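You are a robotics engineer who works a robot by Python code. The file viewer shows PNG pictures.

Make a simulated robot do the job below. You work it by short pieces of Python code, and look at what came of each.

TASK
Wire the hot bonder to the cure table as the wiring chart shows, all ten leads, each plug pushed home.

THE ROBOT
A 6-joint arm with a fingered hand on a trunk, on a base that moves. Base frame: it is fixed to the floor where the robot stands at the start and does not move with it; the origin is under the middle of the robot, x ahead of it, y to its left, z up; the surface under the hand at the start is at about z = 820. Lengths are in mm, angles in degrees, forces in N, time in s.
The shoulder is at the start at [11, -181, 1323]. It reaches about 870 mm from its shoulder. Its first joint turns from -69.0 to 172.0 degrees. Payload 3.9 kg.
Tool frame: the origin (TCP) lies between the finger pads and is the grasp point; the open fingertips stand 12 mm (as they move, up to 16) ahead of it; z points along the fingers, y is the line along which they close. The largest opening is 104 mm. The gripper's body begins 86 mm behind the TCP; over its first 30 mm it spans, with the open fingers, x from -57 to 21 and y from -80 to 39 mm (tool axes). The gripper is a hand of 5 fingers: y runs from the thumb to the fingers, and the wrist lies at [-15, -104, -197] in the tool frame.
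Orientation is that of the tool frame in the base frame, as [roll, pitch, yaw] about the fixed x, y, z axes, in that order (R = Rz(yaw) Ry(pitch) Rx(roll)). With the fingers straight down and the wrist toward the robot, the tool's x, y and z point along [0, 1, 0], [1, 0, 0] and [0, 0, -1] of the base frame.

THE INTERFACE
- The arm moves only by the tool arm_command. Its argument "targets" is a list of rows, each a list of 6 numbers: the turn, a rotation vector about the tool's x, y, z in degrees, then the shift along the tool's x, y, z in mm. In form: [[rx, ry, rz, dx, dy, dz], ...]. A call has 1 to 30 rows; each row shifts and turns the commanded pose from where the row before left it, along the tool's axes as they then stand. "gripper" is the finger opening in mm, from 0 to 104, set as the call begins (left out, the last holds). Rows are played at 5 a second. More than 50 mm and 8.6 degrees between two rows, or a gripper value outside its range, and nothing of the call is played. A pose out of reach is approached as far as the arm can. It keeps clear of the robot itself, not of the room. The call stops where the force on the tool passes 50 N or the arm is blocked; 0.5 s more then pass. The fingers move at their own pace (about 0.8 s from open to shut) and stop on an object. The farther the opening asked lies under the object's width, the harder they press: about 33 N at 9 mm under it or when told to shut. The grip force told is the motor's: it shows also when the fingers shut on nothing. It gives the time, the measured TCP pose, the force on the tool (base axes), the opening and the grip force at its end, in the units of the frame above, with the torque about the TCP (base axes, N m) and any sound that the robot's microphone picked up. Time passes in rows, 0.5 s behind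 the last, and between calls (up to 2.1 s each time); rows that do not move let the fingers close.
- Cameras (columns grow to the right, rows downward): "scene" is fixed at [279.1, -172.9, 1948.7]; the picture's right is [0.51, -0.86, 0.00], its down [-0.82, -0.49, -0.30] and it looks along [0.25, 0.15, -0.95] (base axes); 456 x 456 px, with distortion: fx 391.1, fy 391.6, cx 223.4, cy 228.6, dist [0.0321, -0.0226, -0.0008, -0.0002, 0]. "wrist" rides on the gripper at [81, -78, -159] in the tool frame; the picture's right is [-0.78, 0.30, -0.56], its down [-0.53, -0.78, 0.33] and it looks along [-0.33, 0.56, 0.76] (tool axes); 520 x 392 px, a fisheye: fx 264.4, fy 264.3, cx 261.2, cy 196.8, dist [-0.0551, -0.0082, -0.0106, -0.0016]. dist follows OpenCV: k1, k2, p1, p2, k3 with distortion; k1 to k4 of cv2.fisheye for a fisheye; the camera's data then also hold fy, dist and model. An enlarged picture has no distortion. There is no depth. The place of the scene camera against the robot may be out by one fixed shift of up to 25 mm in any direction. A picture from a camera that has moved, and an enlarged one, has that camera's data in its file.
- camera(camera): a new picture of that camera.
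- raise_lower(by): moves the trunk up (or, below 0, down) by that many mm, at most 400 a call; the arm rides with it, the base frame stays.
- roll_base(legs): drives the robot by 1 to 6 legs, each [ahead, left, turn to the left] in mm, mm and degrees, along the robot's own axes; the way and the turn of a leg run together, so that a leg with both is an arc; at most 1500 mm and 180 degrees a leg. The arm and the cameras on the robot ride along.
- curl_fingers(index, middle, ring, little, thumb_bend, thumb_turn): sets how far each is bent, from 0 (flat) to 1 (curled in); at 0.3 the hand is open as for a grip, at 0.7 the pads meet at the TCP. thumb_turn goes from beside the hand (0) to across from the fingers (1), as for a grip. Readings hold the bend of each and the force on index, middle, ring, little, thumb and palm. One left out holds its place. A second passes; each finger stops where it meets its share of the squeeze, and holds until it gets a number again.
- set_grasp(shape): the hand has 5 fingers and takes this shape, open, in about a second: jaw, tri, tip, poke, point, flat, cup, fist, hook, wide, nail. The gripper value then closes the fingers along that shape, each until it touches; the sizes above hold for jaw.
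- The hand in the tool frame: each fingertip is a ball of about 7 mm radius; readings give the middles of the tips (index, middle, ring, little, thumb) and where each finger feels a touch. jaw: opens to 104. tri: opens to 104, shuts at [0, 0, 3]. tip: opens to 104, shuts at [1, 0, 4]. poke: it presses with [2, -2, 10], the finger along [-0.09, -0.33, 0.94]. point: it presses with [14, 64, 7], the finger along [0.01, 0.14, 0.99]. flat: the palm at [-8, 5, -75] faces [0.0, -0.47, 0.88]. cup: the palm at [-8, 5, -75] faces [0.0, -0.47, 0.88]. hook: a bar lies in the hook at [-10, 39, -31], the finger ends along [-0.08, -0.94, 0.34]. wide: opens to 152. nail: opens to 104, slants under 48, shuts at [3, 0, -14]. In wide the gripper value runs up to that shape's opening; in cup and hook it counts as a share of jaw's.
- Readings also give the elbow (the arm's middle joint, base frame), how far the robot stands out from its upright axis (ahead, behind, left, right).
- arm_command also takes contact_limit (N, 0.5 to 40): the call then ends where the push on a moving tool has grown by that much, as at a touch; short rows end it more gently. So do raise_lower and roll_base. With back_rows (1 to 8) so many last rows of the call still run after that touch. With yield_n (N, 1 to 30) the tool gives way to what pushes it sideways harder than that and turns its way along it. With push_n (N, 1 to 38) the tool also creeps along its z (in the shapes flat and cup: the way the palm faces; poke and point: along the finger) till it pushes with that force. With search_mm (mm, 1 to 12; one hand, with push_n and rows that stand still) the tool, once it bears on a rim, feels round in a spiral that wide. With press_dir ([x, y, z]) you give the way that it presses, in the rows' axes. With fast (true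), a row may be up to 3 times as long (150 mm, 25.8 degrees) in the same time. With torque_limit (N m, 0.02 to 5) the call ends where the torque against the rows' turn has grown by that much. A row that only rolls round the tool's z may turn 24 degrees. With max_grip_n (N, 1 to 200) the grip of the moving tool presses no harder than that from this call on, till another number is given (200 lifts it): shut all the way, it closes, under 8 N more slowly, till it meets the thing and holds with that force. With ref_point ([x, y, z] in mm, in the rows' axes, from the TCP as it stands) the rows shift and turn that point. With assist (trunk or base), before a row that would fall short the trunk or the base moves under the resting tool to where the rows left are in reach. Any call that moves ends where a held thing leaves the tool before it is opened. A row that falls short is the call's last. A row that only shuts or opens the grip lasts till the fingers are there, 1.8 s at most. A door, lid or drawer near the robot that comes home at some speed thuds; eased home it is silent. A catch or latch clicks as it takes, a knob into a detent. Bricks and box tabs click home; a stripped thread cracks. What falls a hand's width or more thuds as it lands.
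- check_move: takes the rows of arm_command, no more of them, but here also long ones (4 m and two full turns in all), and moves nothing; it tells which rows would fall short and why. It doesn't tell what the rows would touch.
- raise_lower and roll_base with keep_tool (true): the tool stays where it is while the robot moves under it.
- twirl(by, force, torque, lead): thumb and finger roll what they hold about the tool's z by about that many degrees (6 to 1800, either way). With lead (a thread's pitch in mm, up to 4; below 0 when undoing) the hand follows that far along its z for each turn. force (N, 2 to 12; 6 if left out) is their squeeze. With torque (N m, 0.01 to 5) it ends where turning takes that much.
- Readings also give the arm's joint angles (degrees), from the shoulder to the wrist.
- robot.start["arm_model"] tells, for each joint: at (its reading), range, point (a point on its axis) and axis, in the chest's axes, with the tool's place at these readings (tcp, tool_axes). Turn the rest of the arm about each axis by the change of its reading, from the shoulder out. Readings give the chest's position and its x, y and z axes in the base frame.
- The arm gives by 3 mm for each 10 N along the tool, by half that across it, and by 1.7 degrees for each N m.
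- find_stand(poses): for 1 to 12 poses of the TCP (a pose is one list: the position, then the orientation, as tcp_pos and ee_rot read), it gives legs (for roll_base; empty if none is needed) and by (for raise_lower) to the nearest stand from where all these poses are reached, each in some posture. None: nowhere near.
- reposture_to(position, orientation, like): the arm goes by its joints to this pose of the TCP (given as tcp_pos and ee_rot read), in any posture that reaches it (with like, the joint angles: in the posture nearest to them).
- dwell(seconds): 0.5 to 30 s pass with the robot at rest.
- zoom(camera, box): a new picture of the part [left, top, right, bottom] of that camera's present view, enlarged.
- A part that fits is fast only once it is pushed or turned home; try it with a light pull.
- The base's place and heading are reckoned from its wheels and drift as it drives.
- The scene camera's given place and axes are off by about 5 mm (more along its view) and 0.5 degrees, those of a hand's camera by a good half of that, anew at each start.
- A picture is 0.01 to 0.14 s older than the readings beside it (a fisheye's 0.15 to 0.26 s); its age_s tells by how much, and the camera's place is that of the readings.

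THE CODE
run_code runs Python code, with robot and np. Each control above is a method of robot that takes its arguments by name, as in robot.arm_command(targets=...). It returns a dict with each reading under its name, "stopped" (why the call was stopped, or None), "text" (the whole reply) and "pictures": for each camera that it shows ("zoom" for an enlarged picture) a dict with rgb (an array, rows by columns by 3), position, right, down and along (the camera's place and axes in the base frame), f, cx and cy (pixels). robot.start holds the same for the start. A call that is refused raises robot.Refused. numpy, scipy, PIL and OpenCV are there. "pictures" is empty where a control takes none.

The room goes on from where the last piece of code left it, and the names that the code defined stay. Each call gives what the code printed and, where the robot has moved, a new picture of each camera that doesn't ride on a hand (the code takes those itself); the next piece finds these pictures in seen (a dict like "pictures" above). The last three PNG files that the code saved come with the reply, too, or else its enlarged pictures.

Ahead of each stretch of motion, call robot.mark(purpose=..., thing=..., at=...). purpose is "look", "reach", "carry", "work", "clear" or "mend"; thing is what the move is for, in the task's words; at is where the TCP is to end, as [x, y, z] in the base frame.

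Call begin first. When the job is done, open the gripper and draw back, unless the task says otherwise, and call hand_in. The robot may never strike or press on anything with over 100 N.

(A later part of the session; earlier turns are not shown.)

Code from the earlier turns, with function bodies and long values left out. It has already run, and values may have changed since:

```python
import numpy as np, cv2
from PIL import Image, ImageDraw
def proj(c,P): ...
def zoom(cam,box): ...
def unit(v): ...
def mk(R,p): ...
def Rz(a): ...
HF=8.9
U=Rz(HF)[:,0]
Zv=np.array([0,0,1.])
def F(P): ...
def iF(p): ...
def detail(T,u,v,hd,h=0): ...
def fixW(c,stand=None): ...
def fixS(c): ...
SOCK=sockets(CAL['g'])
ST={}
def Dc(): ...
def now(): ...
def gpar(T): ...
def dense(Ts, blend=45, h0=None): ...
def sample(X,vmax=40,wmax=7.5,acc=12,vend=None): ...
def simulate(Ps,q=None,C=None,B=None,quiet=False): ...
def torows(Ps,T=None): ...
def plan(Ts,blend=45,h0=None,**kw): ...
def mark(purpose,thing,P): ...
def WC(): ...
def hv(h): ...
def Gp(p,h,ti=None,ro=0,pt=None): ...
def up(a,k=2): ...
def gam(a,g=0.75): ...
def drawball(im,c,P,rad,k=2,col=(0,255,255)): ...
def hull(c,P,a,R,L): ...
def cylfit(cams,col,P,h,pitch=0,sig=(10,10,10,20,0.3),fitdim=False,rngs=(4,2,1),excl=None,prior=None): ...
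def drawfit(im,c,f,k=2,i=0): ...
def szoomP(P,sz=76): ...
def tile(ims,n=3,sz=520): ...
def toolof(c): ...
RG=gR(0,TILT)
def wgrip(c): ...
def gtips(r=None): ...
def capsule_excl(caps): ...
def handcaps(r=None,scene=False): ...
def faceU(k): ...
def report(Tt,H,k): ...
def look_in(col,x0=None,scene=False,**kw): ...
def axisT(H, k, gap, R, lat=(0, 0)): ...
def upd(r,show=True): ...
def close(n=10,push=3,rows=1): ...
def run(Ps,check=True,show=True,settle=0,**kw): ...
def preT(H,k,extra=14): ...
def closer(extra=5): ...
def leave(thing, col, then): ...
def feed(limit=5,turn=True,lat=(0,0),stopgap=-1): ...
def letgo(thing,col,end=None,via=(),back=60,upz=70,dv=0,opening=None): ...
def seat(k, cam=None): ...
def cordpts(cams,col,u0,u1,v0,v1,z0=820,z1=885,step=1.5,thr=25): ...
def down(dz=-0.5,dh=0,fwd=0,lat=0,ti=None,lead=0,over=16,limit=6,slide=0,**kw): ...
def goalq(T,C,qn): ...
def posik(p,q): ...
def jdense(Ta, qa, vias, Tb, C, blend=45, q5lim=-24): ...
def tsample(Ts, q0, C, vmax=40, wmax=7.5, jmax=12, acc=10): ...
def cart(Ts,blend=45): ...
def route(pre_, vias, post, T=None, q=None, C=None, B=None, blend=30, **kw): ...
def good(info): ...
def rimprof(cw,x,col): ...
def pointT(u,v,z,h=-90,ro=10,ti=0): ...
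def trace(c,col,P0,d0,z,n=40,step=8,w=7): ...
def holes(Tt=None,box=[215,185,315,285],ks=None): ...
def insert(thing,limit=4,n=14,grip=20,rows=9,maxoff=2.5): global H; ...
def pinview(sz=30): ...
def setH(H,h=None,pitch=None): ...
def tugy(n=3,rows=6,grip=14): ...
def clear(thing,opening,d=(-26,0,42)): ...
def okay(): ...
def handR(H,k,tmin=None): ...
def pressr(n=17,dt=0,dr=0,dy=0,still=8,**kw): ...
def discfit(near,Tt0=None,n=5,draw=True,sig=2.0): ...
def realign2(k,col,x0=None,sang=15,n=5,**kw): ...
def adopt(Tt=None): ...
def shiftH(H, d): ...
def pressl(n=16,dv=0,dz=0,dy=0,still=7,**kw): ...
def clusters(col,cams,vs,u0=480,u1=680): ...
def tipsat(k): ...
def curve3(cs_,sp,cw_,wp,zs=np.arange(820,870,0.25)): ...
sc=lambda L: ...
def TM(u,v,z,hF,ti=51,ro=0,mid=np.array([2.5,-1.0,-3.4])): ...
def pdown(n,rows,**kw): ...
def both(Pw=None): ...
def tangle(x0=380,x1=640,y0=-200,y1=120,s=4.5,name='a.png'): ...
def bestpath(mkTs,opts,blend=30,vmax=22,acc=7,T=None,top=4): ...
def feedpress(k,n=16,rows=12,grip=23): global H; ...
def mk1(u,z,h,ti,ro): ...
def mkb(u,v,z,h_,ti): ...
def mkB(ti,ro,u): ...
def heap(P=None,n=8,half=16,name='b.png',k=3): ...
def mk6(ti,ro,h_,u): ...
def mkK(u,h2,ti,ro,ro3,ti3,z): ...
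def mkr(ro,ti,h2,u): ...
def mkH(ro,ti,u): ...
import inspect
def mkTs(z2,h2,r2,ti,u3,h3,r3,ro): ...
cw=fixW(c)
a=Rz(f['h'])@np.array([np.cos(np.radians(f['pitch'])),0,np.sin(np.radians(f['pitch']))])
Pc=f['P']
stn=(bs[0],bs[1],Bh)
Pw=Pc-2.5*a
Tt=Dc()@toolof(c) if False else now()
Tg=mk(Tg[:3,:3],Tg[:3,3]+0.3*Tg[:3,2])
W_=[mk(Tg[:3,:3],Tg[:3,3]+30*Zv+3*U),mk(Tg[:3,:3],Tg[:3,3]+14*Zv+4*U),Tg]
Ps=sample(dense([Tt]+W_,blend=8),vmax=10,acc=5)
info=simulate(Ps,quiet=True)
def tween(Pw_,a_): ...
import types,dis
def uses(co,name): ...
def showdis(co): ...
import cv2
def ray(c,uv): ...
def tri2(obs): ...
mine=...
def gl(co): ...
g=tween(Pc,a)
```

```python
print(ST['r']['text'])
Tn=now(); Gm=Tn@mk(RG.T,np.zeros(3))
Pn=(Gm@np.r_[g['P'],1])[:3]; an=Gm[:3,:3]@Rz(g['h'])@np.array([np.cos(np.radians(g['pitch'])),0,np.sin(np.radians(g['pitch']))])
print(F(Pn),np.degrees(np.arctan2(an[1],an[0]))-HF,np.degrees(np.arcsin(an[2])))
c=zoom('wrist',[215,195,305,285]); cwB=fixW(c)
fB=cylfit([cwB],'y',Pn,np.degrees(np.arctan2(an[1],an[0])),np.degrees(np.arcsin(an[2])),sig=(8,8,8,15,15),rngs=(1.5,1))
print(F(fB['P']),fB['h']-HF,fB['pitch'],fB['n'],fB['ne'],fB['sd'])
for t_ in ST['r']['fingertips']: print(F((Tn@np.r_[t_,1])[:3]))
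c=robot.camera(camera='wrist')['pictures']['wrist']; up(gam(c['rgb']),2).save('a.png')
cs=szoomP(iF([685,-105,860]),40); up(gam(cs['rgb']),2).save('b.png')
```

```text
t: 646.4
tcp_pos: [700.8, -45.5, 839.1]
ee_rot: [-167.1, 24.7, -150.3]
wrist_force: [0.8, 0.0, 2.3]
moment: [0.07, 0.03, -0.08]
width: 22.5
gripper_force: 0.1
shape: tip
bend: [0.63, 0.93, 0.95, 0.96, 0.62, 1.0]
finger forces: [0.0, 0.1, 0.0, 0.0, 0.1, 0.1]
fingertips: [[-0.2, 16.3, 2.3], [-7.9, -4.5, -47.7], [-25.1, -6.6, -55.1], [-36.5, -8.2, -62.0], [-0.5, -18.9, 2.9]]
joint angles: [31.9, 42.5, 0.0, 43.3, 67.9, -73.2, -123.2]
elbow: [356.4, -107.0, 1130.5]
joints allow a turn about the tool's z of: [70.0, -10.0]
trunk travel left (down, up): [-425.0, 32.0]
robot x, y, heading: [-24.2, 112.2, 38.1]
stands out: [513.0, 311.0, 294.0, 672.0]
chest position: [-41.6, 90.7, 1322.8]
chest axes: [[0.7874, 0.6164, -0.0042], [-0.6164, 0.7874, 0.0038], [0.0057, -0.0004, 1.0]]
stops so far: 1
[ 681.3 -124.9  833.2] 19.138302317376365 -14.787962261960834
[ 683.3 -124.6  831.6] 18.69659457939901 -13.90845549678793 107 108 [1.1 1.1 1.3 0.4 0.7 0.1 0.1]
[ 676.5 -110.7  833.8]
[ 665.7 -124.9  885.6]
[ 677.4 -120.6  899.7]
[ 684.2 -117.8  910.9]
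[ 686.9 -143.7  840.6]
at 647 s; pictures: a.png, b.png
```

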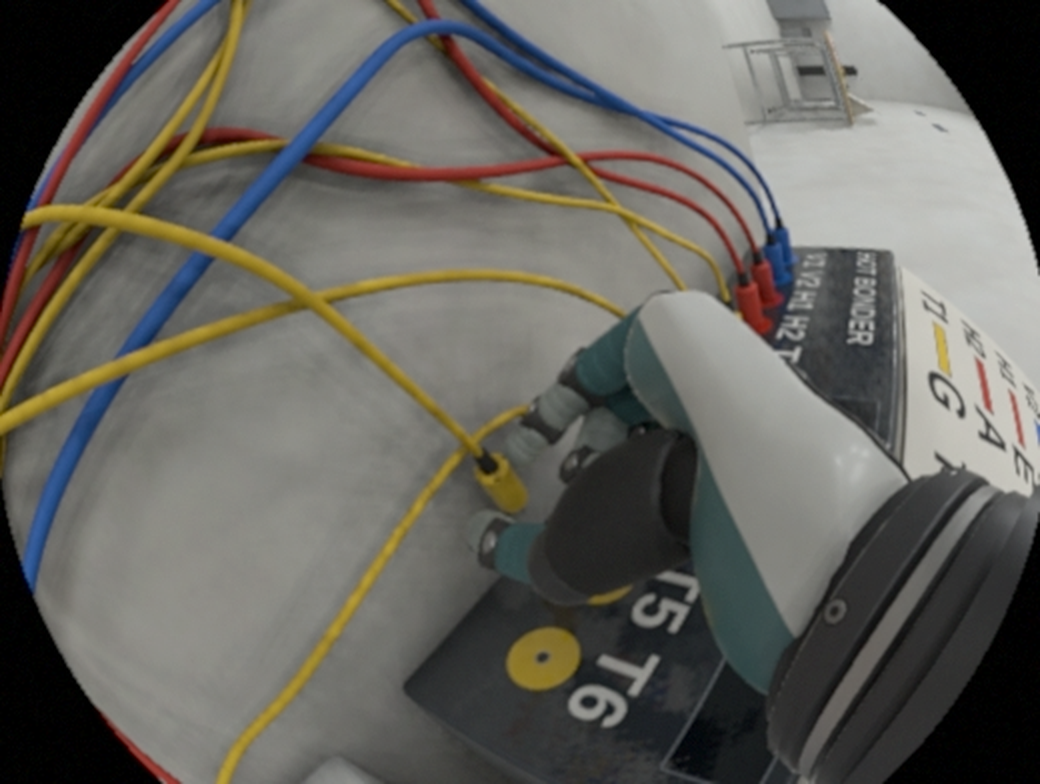

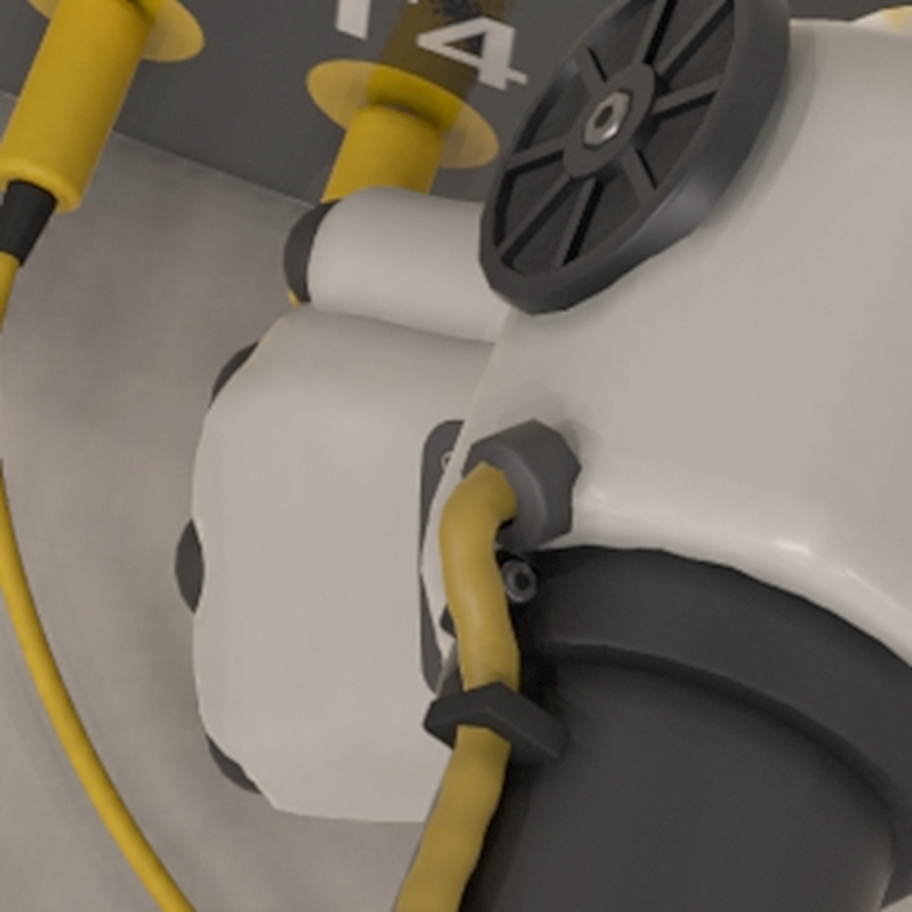

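```python
def fitslope(f0,sig=(6,6,6,12,12)):
    c=zoom('wrist',[215,195,305,285]); cw_=fixW(c); Tt=Dc()@toolof(c); Gm=Tt@mk(RG.T,np.zeros(3))
    ex_=capsule_excl([((Gm@np.r_[A,1])[:3],(Gm@np.r_[B,1])[:3],R) for A,B,R in handcaps()])
    pr_=lambda x:[(x[2]-(820+max(6.4*np.cos(np.radians(x[4]))+14*abs(np.sin(np.radians(x[4]))),1+26*abs(np.sin(np.radians(x[4]))))))/0.8]
    f_=cylfit([cw_],'y',f0['P'],f0['h'],f0['pitch'],sig=sig,rngs=(3,1.5,1),excl=ex_,prior=pr_)
    a_=Rz(f_['h'])@np.array([np.cos(np.radians(f_['pitch'])),0,np.sin(np.radians(f_['pitch']))]); f_['a']=a_
    tips=np.array([(Tt@np.r_[t_,1])[:3] for t_ in ST['r']['fingertips']])[[0,4]]; d=tips.mean(0)-f_['P']
    l=unit(np.cross(Zv,a_)); n_=np.cross(a_,l)
    print('plug',F(f_['P']),'h %.1f pitch %.1f'%(f_['h']-HF,f_['pitch']),f_['n'],f_['ne'],'tips mid: along %.1f left %.1f above %.1f'%(d@a_,d@l,d@n_),'tips z',tips[:,2].round(1))
    im=up(gam(c['rgb']),2); drawfit(im,cw_,f_,2)
    for t_ in tips: drawball(im,cw_,t_,7,2)
    im.save('a.png'); return f_,Tt
fB,Tt=fitslope(fB)
Pw=fB['P']-3.5*fB['a']
Tg=Gp(Pw,15+HF,35,-2); Tg=mk(Tg[:3,:3],Tg[:3,3]+0.8*Tg[:3,2]+1.0*hv(15+HF+90))
print(detail(Tg,*stn),F(Tg[:3,3]))
Ps=sample(dense([Tt,Tg]),vmax=6,wmax=4,acc=4); info=simulate(Ps,quiet=True); print(len(Ps),info['err'],info['dq'],info['bx'])
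assert info['err']<1
r=upd(robot.arm_command(targets=torows(Ps,Tt)+[[0]*6],contact_limit=5))
fB,Tt=fitslope(fB)
```

```text
plug [ 684.7 -123.5  830.1] h 18.4 pitch -13.3 108 108 tips mid: along -6.0 left -3.7 above 6.5 tips z [834.4 841.1]
m -50 q [41, 44, 20, 84, -71, -146] col 182 tb 112 bx 44 [ 679.6 -123.9  833.2]
5 0.3036855493038958 5.82840156878752 30.79947769946409
t=648.0 stop=None tcpF=[678.4, -124.7, 833.1] g=[15, 35, -2] f=[0.4, 0.4, 4.2] w=21.3 gf=0.0 ff=[2.1, 0.0] 
plug [ 682.7 -123.3  828.6] h 17.0 pitch -9.0 108 109 tips mid: along -1.5 left -2.1 above -0.2 tips z [827.2 830.1]
at 648 s; pictures: scene, a.png
```

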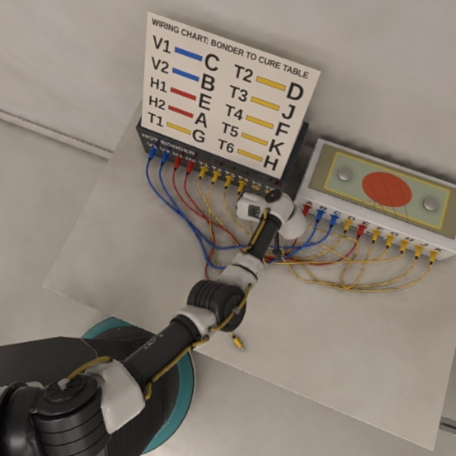

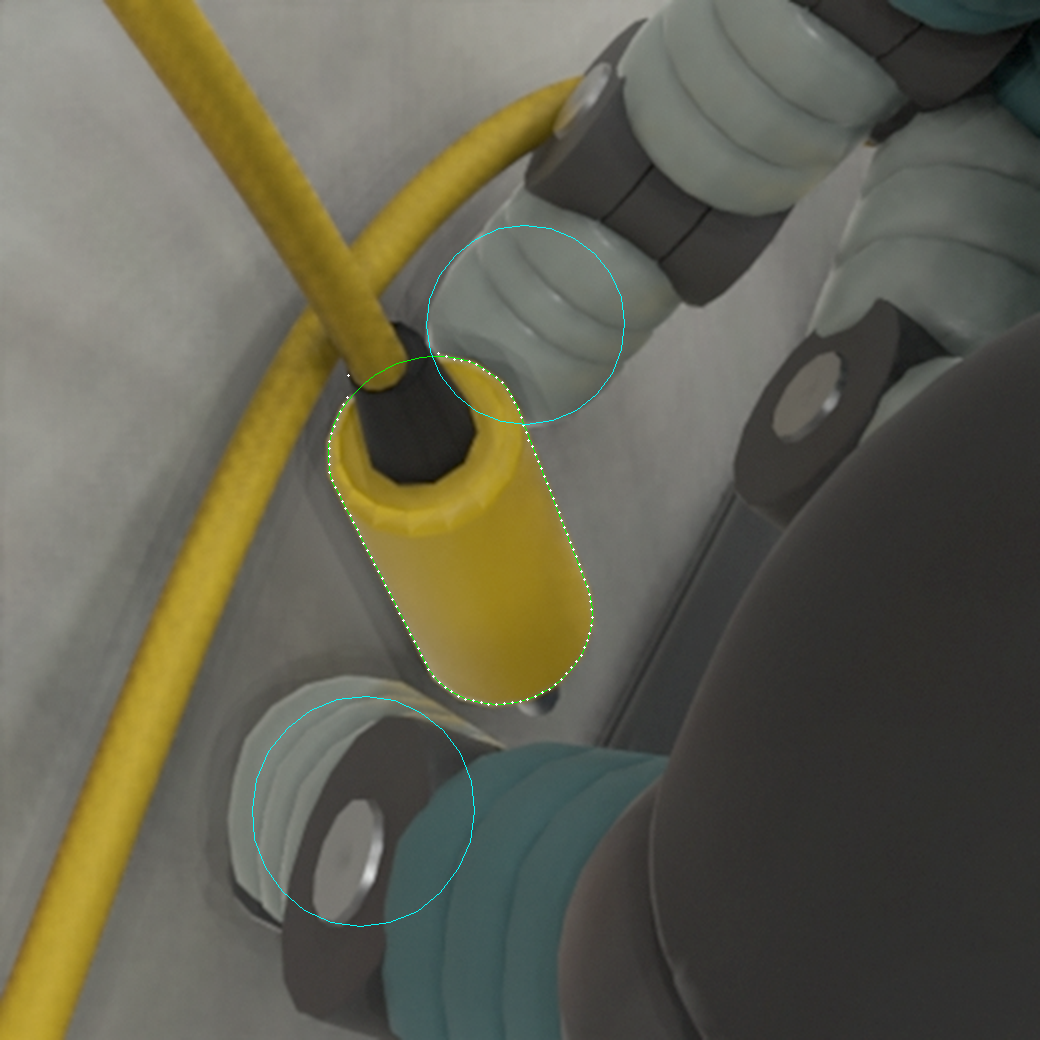

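```python
Tg2=mk(Tg[:3,:3],Tg[:3,3]-2.5*hv(fB['h'])+1.2*hv(fB['h']+90)+0.4*Zv)
d=Tg[:3,:3].T@(Tg2[:3,3]-Tg[:3,3])
r=upd(robot.arm_command(targets=[[0,0,0]+[float(x) for x in d]]))
r=close(13,0,3)
H=look_in('y',x0=np.array([4.5,0,-2.5,2,3.]),sang=15)
gt=gtips(); ax=H['a']; d=(gt[0]+gt[4])/2-H['P']; print('off axis',(d-ax*(d@ax)).round(1), ST['r']['touch'],ST['r']['fingertips'])
H['im'][0].save('a.png')
```

```text
t=649.2 stop=None tcpF=[676.3, -123.6, 832.2] g=[15, 35, -2] f=[1.4, -0.0, 1.8] w=22.5 gf=0.0 ff=[0.0, 0.0] 
t=651.0 stop=None tcpF=[676.2, -122.9, 834.8] g=[15, 35, -2] f=[1.5, 1.5, 7.4] w=0.1 gf=12.8 ff=[19.5, 13.6] [('mean force', [1.3, 0.8, 4.9])]
in hand: P [5.73, 0.81, -5.66] h 8.1+-0.4 pitch 4.0+-0.4 front [19.55, 2.76, -4.69] grip 17.5 mid [2.1, 0.4, -4.4] inl 96/102 (w60 s0 b21 c21) off [-0.0, -0.0, -0.0]
off axis [-0.1  0.1  1.5] [[3.3, 8.5, 6.6], None, None, None, [1.0, -5.7, 4.1]] [[3.1, 10.5, 4.8], [-8.1, -4.1, -54.5], [-24.8, -5.6, -63.9], [-36.3, -7.8, -67.8], [0.4, -9.7, 4.3]]
at 651 s; pictures: scene, a.png
```

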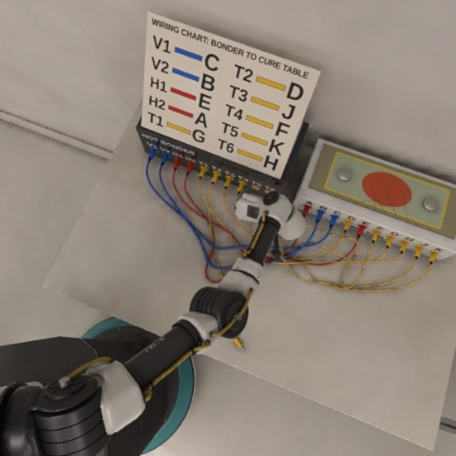

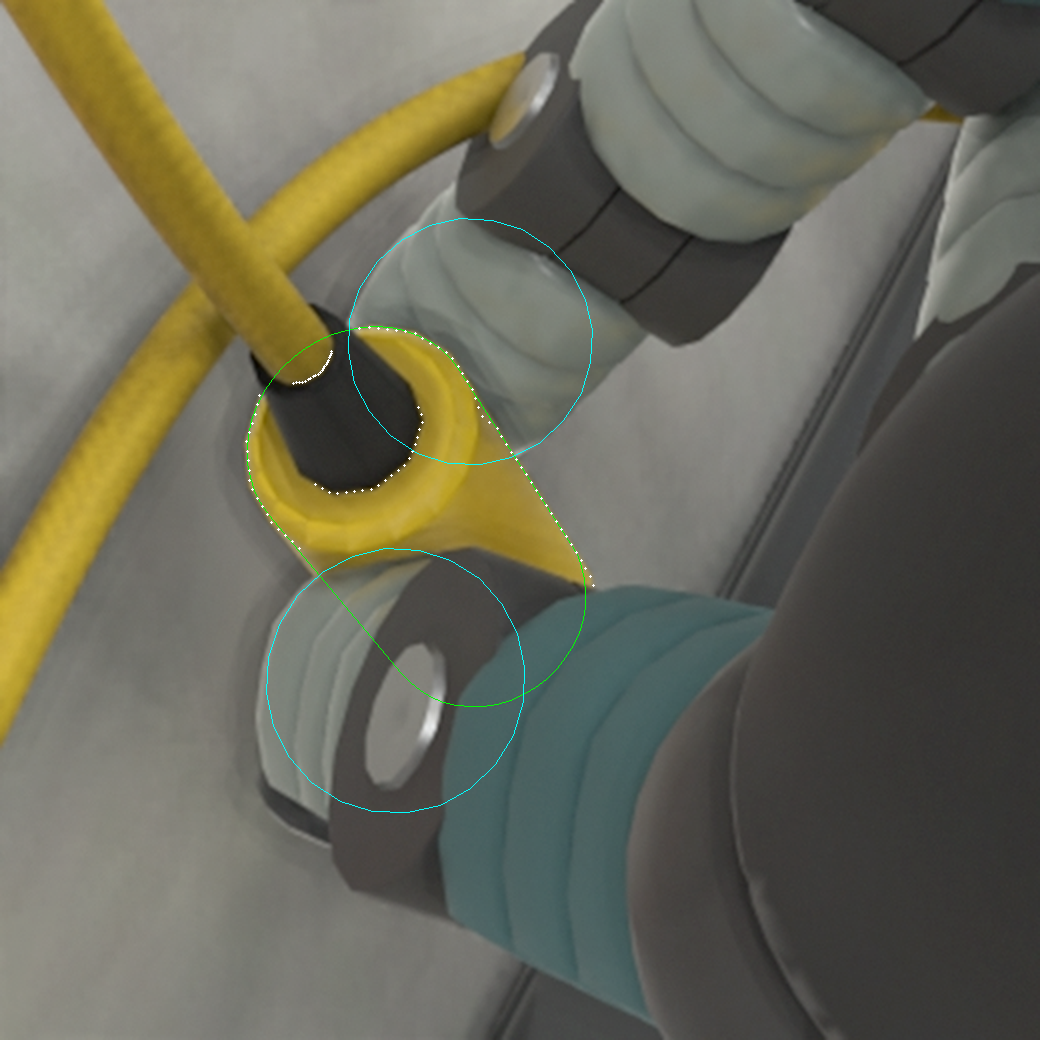

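```python
ST['roll']=-4
T=now(); Tp=preT(H,'T5',9); print(F(Tp[:3,3]),gpar(Tp))
Ps,info=plan([mk(T[:3,:3],T[:3,3]+12*Zv),Tp],blend=10,vmax=12,acc=5); assert good(info),info
mark('carry','yellow plug to T5',Tp[:3,3])
r=run(Ps,settle=2)
H=realign2('T5','y',x0=H['x'][:5])
gt=gtips(); ax=H['a']; d=(gt[0]+gt[4])/2-H['P']; print('off axis',(d-ax*(d@ax)).round(1))
tile([H['im'][0],pinview(),holes()],3,620).save('a.png')
```

```text
[ 685.2 -123.3  871.2] [ 2.1 43.6 -4. ]
sim n=7 err 0.0 dq 13 col 173 tb 117 bx 45 |q5| 35 jm [68, 69, 35, 72, 45, 35] end [2, 51, 76, 77, -35, -95]
t=652.9 stop=None tcpF=[682.9, -124.4, 868.8] g=[-7, 44, -4] f=[-0.0, -0.3, 0.2] w=0.2 gf=5.7 ff=[7.8, 7.7] [('mean force', [0.1, -0.3, -0.2])]
discfit [('T5', 16), ('T6', 72), ('T4', 15), ('T3', 18), ('T2', 57)] inl 174 178 x [-0.13, 0.73, 1.87, 0.31, 0.02, -0.16] tcp shift [1.56, 1.15, -0.76]
in hand: P [5.36, -0.57, -4.72] h 7.7+-0.4 pitch 6.6+-0.4 front [19.14, 1.29, -3.11] grip 15.5 mid [3.8, -1.2, -3.4] inl 87/95 (w53 s0 b21 c21) off [0.0, 0.0, -0.0]
T5 shoulder [-22.19, -2.37, -0.63] tip [-10.21, -2.2, -0.05] yaw 0.8 pitch 2.7
off axis [-0.1 -0.4  1.5]
at 653 s; pictures: scene, a.png
```

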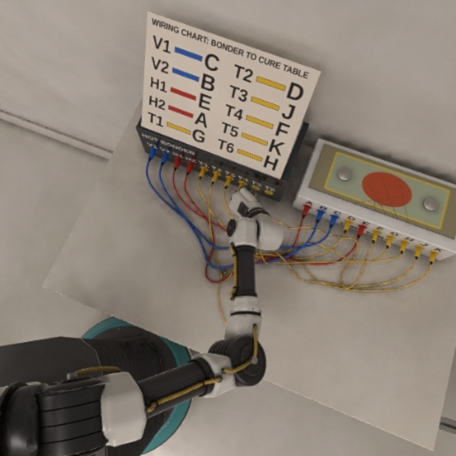

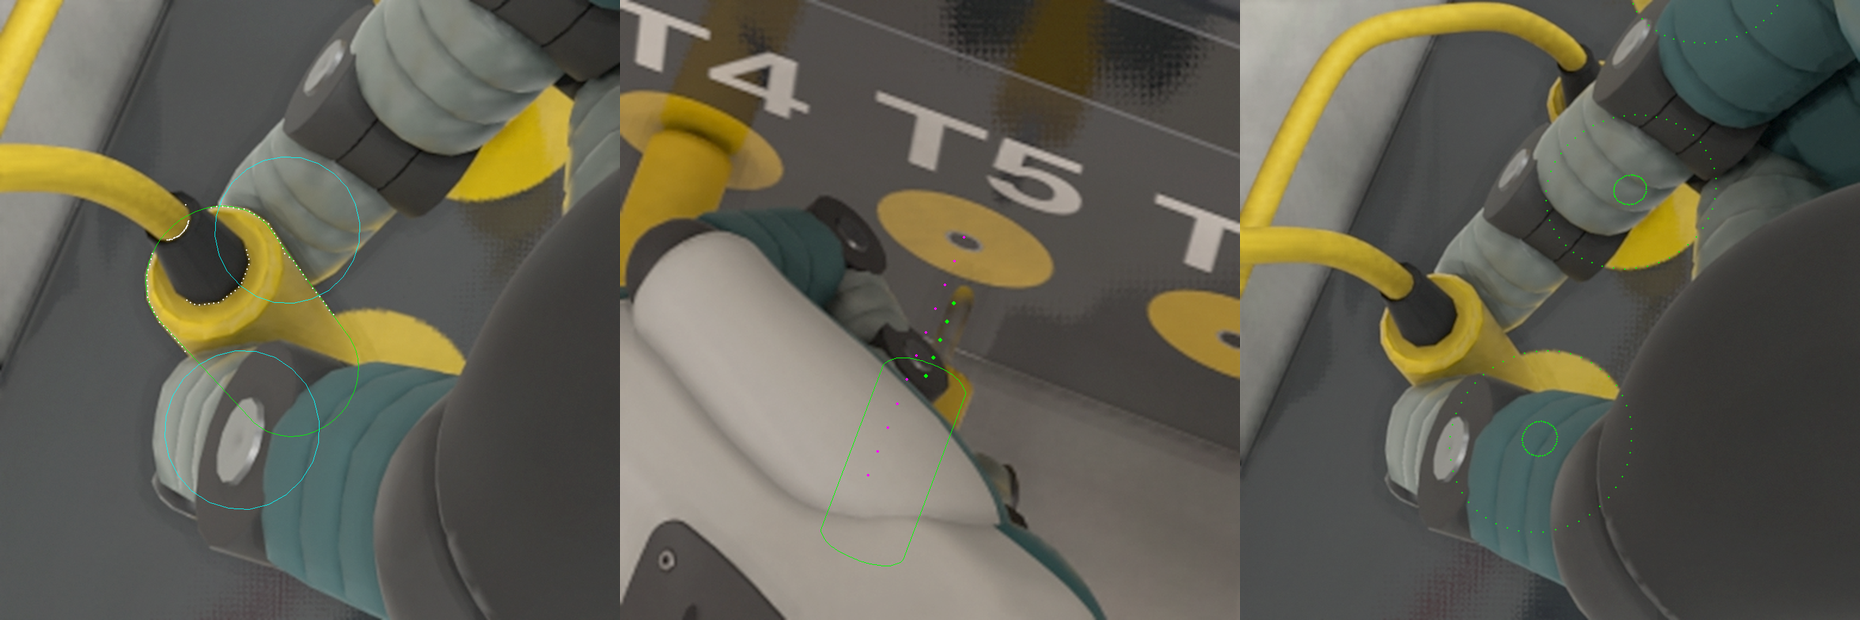

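```python
mark('work','yellow plug into T5',axisT(H,'T5',0,handR(H,'T5'),(0,0))[:3,3])
r=closer(4.5)
H=realign2('T5','y',x0=H['x'][:5])
gt=gtips(); ax=H['a']; d=(gt[0]+gt[4])/2-H['P']; print('off axis',(d-ax*(d@ax)).round(1))
tile([H['im'][0],pinview(),holes()],3,620).save('a.png')
```

```text
t=653.9 stop=None tcpF=[688.0, -120.5, 868.0] g=[-6, 44, -4] f=[-0.9, 0.0, 0.2] w=0.2 gf=6.3 ff=[7.7, 8.1] [('mean force', [-1.0, -0.5, -0.3])]
discfit [('T5', 14), ('T6', 72), ('T4', 20), ('T3', 19), ('T2', 58)] inl 175 183 x [-0.18, 0.86, 0.77, 0.32, 0.05, -0.26] tcp shift [0.72, 0.64, -0.25]
in hand: P [6.0, -0.23, -5.15] h 9.5+-0.4 pitch 6.4+-0.4 front [19.72, 2.06, -3.59] grip 16.8 mid [3.0, -0.8, -3.6] inl 83/100 (w58 s0 b21 c21) off [-0.0, -0.0, -0.0]
T5 shoulder [-17.54, 0.81, -1.22] tip [-5.57, 1.49, -0.73] yaw 3.3 pitch 2.3
off axis [-0.2 -0.1  1.9]
at 654 s; pictures: scene, a.png
```

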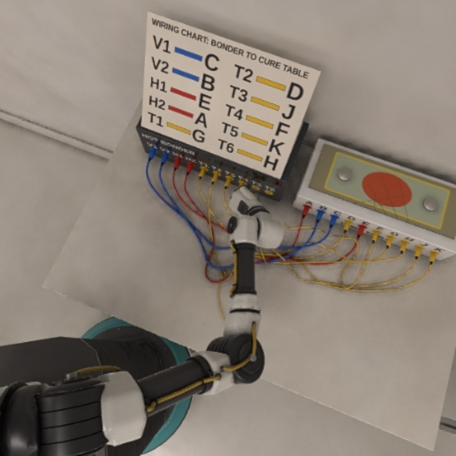

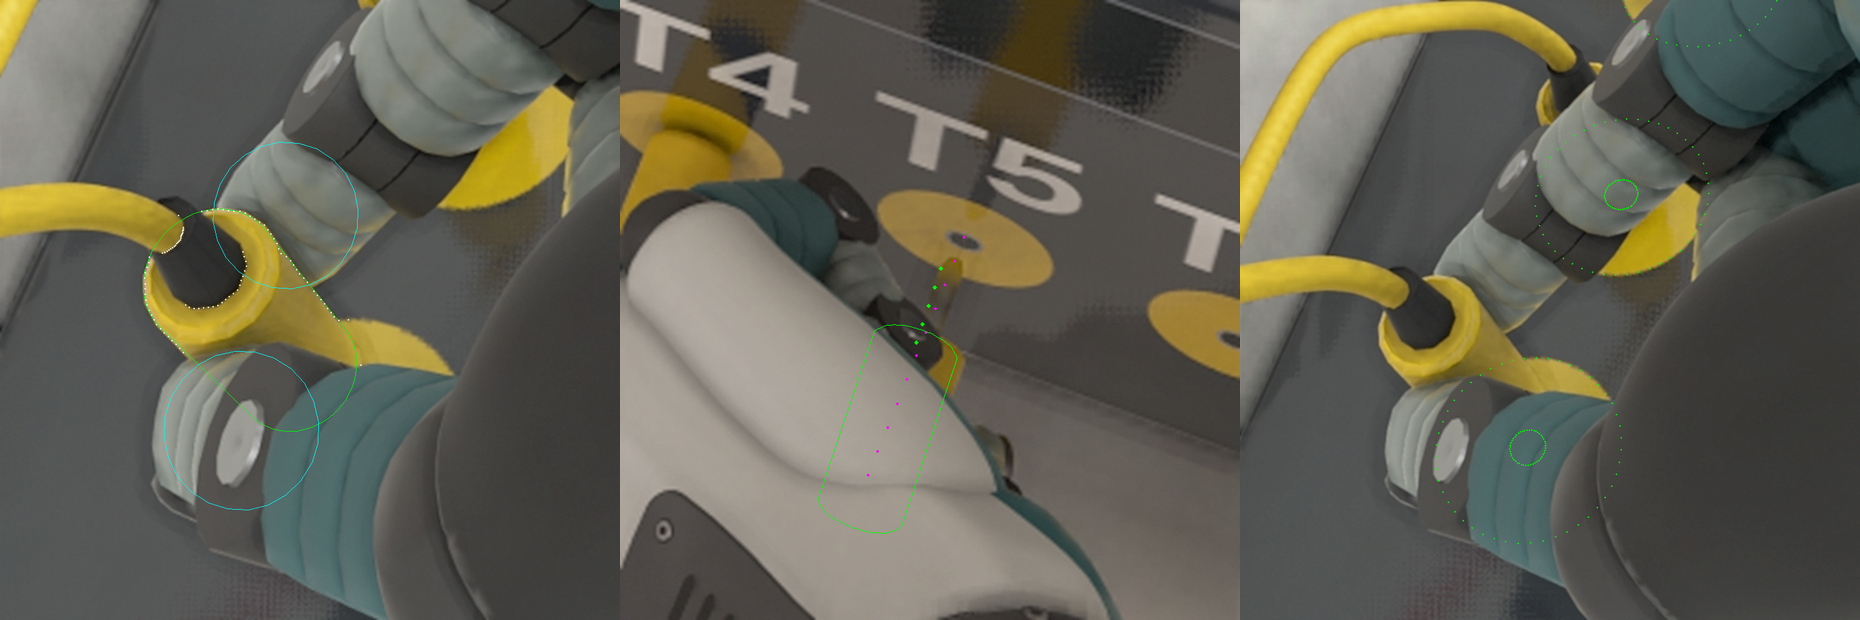

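```python
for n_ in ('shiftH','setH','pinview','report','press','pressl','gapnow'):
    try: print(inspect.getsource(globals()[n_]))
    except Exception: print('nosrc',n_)
k_,H0,Tt,r0=ST['al']
H1=setH(H,h=7.5); H1=H if H1 is None else H1
H2=shiftH(H1,np.array([0.3,-0.55,0.3])); H=H1 if H2 is None else H2
ST['al']=(k_,H,Tt,r0); report(Tt,H,k_)
pinview().save('a.png')
```

```text
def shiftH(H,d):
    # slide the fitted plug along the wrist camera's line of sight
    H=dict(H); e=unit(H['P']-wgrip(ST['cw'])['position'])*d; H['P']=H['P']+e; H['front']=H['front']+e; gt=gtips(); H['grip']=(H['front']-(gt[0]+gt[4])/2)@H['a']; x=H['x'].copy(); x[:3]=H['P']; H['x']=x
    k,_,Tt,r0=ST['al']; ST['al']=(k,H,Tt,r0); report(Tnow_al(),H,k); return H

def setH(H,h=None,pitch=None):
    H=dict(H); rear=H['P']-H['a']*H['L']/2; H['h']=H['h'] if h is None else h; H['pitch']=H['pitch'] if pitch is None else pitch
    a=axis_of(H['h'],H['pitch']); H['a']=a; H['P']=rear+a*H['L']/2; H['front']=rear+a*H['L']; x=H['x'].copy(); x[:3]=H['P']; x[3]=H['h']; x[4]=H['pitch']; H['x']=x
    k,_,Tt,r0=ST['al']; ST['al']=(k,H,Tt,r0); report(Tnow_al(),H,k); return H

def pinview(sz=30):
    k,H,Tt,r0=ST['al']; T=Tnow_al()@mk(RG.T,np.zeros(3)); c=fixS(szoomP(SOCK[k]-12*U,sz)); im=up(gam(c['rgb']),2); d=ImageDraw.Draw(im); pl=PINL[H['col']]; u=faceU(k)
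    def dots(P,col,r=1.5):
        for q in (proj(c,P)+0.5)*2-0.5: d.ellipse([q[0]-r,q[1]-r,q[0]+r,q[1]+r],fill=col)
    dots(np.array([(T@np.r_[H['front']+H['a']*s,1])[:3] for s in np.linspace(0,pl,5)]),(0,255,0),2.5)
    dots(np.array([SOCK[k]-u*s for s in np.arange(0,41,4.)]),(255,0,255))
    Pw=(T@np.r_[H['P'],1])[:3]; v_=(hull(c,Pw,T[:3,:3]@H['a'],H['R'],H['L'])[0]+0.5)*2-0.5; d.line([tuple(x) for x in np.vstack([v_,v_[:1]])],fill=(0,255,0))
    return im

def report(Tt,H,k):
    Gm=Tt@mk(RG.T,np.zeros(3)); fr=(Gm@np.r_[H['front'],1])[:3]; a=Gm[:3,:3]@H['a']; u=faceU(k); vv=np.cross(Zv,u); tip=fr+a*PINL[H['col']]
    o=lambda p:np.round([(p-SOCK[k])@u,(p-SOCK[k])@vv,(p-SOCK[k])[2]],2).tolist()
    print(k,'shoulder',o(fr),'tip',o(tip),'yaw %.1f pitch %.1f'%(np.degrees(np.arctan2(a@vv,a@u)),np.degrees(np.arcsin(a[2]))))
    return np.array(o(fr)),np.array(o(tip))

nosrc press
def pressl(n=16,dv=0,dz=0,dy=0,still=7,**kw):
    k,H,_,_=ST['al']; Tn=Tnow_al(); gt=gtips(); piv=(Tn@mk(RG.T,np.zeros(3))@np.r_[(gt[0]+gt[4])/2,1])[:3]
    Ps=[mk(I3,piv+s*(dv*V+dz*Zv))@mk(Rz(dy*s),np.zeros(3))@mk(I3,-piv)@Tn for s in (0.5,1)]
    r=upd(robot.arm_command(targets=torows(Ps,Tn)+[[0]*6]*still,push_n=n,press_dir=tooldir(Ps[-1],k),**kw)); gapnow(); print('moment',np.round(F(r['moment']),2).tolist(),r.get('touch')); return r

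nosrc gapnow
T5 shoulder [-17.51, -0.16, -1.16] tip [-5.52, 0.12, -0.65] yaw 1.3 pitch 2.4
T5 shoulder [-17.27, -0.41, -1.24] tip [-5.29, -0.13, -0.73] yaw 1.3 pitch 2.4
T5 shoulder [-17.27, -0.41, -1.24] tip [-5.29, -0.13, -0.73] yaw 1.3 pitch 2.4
at 654 s; pictures: a.png
```

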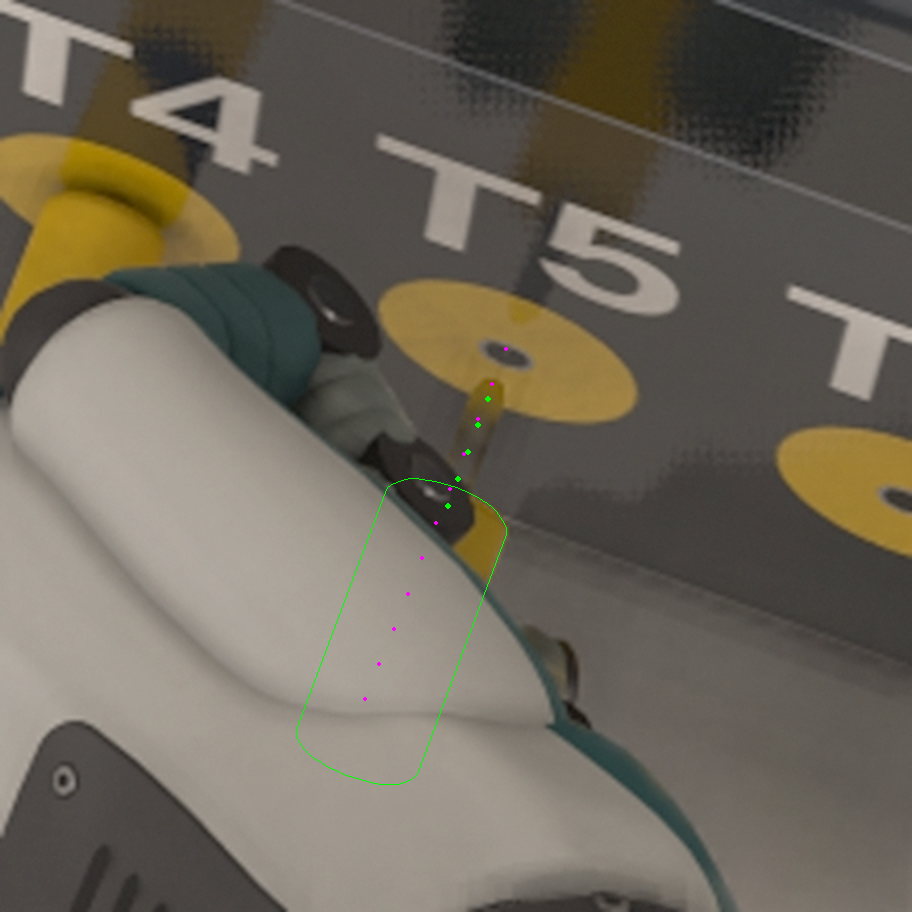

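```python
H=dict(H); e_=np.array([0,0,0.35]); H['P']=H['P']+e_; H['front']=H['front']+e_; x_=H['x'].copy(); x_[:3]=H['P']; H['x']=x_
ST['al']=(k_,H,Tt,r0)
feedpress('T5',n=18,rows=13,grip=25)
print(ST['r']['text'][-400:])
```

```text
t=655.6 stop=stopped in row 6: the force on the tool changed by as much as was asked; th tcpF=[697.7, -122.4, 871.6] g=[-7, 42, -4] f=[1.5, -1.8, 0.3] w=0.0 gf=11.1 ff=[10.7, 13.3] 
gap by the hand 7.7  pinch off axis -2.6 1.9
discfit [('T5', 18), ('T6', 72), ('T4', 20), ('T3', 24), ('T2', 58)] inl 186 192 x [-0.84, 1.01, 1.77, 0.46, 0.06, -0.2] tcp shift [1.29, 1.16, -1.32]
in hand: P [4.82, 0.09, -7.1] h 13.4+-0.4 pitch 2.0+-0.4 front [18.43, 3.33, -6.61] grip 18.4 mid [0.5, -0.9, -6.0] inl 73/96 (w54 s0 b21 c21) off [0.0, -0.0, -0.0]
T5 shoulder [-8.58, 1.55, -3.19] tip [3.32, 2.89, -3.94] yaw 6.4 pitch -3.6
NOT PRESSED [-8.6  1.5 -3.2]
wn, up): [-425.0, 32.0]
robot x, y, heading: [-24.1, 112.2, 38.0]
stands out: [514.0, 311.0, 294.0, 626.0]
chest position: [-40.7, 88.5, 1321.8]
chest axes: [[0.7875, 0.6163, -0.0036], [-0.6163, 0.7875, 0.0048], [0.0058, -0.0016, 1.0]]
stops so far: 1
stopped in row 6: the force on the tool changed by as much as was asked; the commanded pose now lies on the row's line, as far along as the tool got
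at 656 s; pictures: scene, a.png
```

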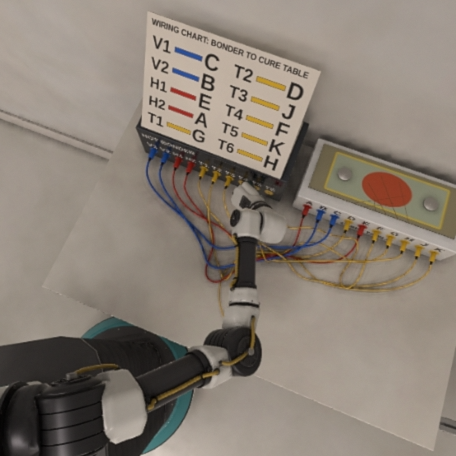

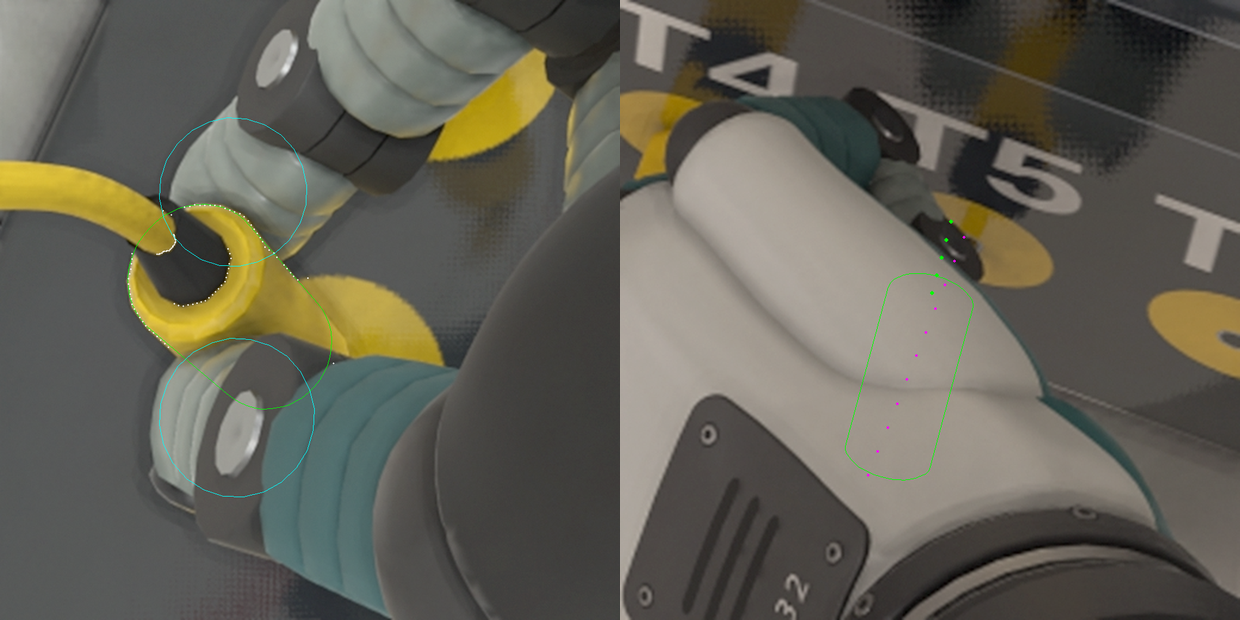

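```python
c1=fixS(szoomP(SOCK['T5']+8*U,20)); im1=up(gam(c1['rgb']),2); d=ImageDraw.Draw(im1)
for s in np.arange(-12,21,4.):
    q=(proj(c1,(SOCK['T5']+s*faceU('T5'))[None])[0]+0.5)*2-0.5; d.ellipse([q[0]-2,q[1]-2,q[0]+2,q[1]+2],fill=(255,0,255) if s else (0,255,0))
c2=zoom('wrist',[235,215,300,280]); im2=up(gam(c2['rgb']),2)
Tt=ST['al'][2]; Gm=Tt@mk(RG.T,np.zeros(3)); w=wgrip(c2); iG=np.linalg.inv(Gm); d=ImageDraw.Draw(im2)
S=(iG@np.r_[SOCK['T5'],1])[:3]; uG=iG[:3,:3]@faceU('T5')
for gap,colr in ((8,(0,255,0)),(12,(255,0,0))):
    v_=(hull(w,S-uG*(gap+14),uG,6.4,28)[0]+0.5)*2-0.5; d.line([tuple(x) for x in np.vstack([v_,v_[:1]])],fill=colr)
q=(proj(w,S[None])[0]+0.5)*2-0.5; d.ellipse([q[0]-3,q[1]-3,q[0]+3,q[1]+3],fill=(255,0,255))
tile([im1,im2],2,900).save('a.png')
print(ST['r']['text'][:600])
```

```text
t: 655.6
tcp_pos: [718.0, -39.6, 871.6]
ee_rot: [-174.8, 42.1, -175.9]
wrist_force: [1.8, -1.5, 0.3]
moment: [-0.02, -0.04, -0.1]
width: 0.0
gripper_force: 11.1
shape: tip
bend: [0.66, 1.0, 1.0, 1.0, 0.7, 1.0]
finger forces: [10.7, 0.0, 0.0, 0.0, 13.3, 0.0]
fingertips: [[8.0, 9.0, 5.1], [-7.3, -1.3, -58.9], [-24.9, -2.9, -65.9], [-37.2, -4.7, -71.5], [0.1, -10.8, 3.9]]
touch: [[6.1, 5.3, 5.5], -, -, -, [1.9, -7.1, 4.0]]
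joint angles: [6.0, 49.1, 0.0, 73.7, 74.9, -39.1, -94.4]
elbow: [292.4, -188.6, 1111.4]
joints allow a turn about the tool's z of: [30.0, -100.0]
trunk travel left (down, up):
at 656 s; pictures: a.png
```

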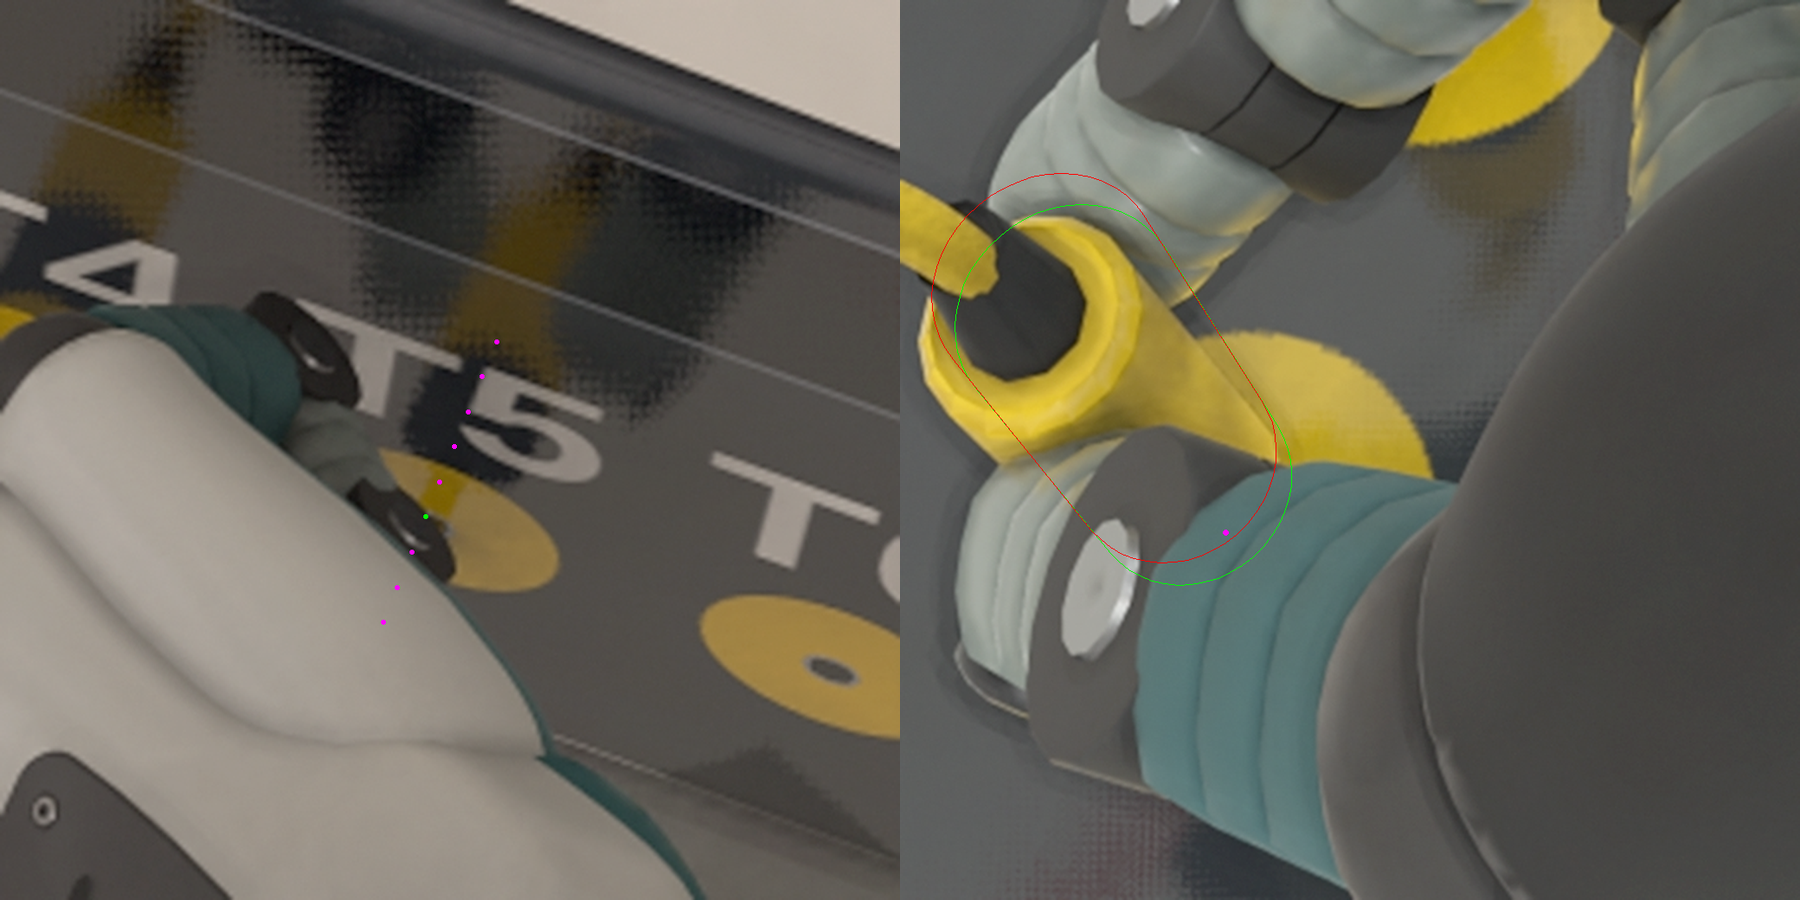

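```python
H=setH(H,h=9.0,pitch=8.0)
r=pressl(n=18,dv=0.8,dz=1.2,still=11,max_grip_n=25)
print(r['text'][-300:])
H=realign2('T5','y',x0=H['x'][:5])
tile([H['im'][0],up(gam(szoomP(SOCK['T5']+4*U,24)['rgb']))],2,800).save('a.png')
```

```text
T5 shoulder [-8.4, -0.44, -0.15] tip [3.57, 0.06, 0.41] yaw 2.4 pitch 2.7
t=658.4 stop=None tcpF=[702.9, -118.8, 870.9] g=[-7, 41, -4] f=[-17.9, 0.8, 1.6] w=0.0 gf=25.1 ff=[28.3, 29.3] [('mean force', [-15.5, 0.8, 0.5])]
gap by the hand 3.3  pinch off axis 2.4 -1.7
moment [0.03, 0.09, 0.1] [[1.1, 5.3, 4.4], None, None, None, [1.8, -7.1, 3.4]]
tool's z of: [40.0, -100.0]
trunk travel left (down, up): [-425.0, 32.0]
robot x, y, heading: [-24.3, 112.2, 38.0]
stands out: [521.0, 311.0, 294.0, 630.0]
chest position: [-45.2, 89.6, 1322.9]
chest axes: [[0.7875, 0.6163, -0.0011], [-0.6163, 0.7875, 0.0024], [0.0023, -0.0012, 1.0]]
stops so far: 1
discfit [('T5', 14), ('T6', 72), ('T4', 8), ('T3', 42), ('T2', 58)] inl 185 194 x [-0.85, -0.51, -0.09, 0.38, 0.09, -0.32] tcp shift [-0.91, 1.43, -0.65]
in hand: P [2.76, -1.56, -5.49] h 4.4+-0.4 pitch 5.7+-0.4 front [16.65, -0.5, -4.1] grip 14.3 mid [2.3, -2.0, -3.7] inl 83/90 (w48 s0 b21 c21) off [-0.0, 0.0, -0.0]
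T5 shoulder [-5.12, 0.81, -0.48] tip [6.88, 0.38, -0.52] yaw -2.1 pitch -0.2
at 658 s; pictures: scene, a.png
```

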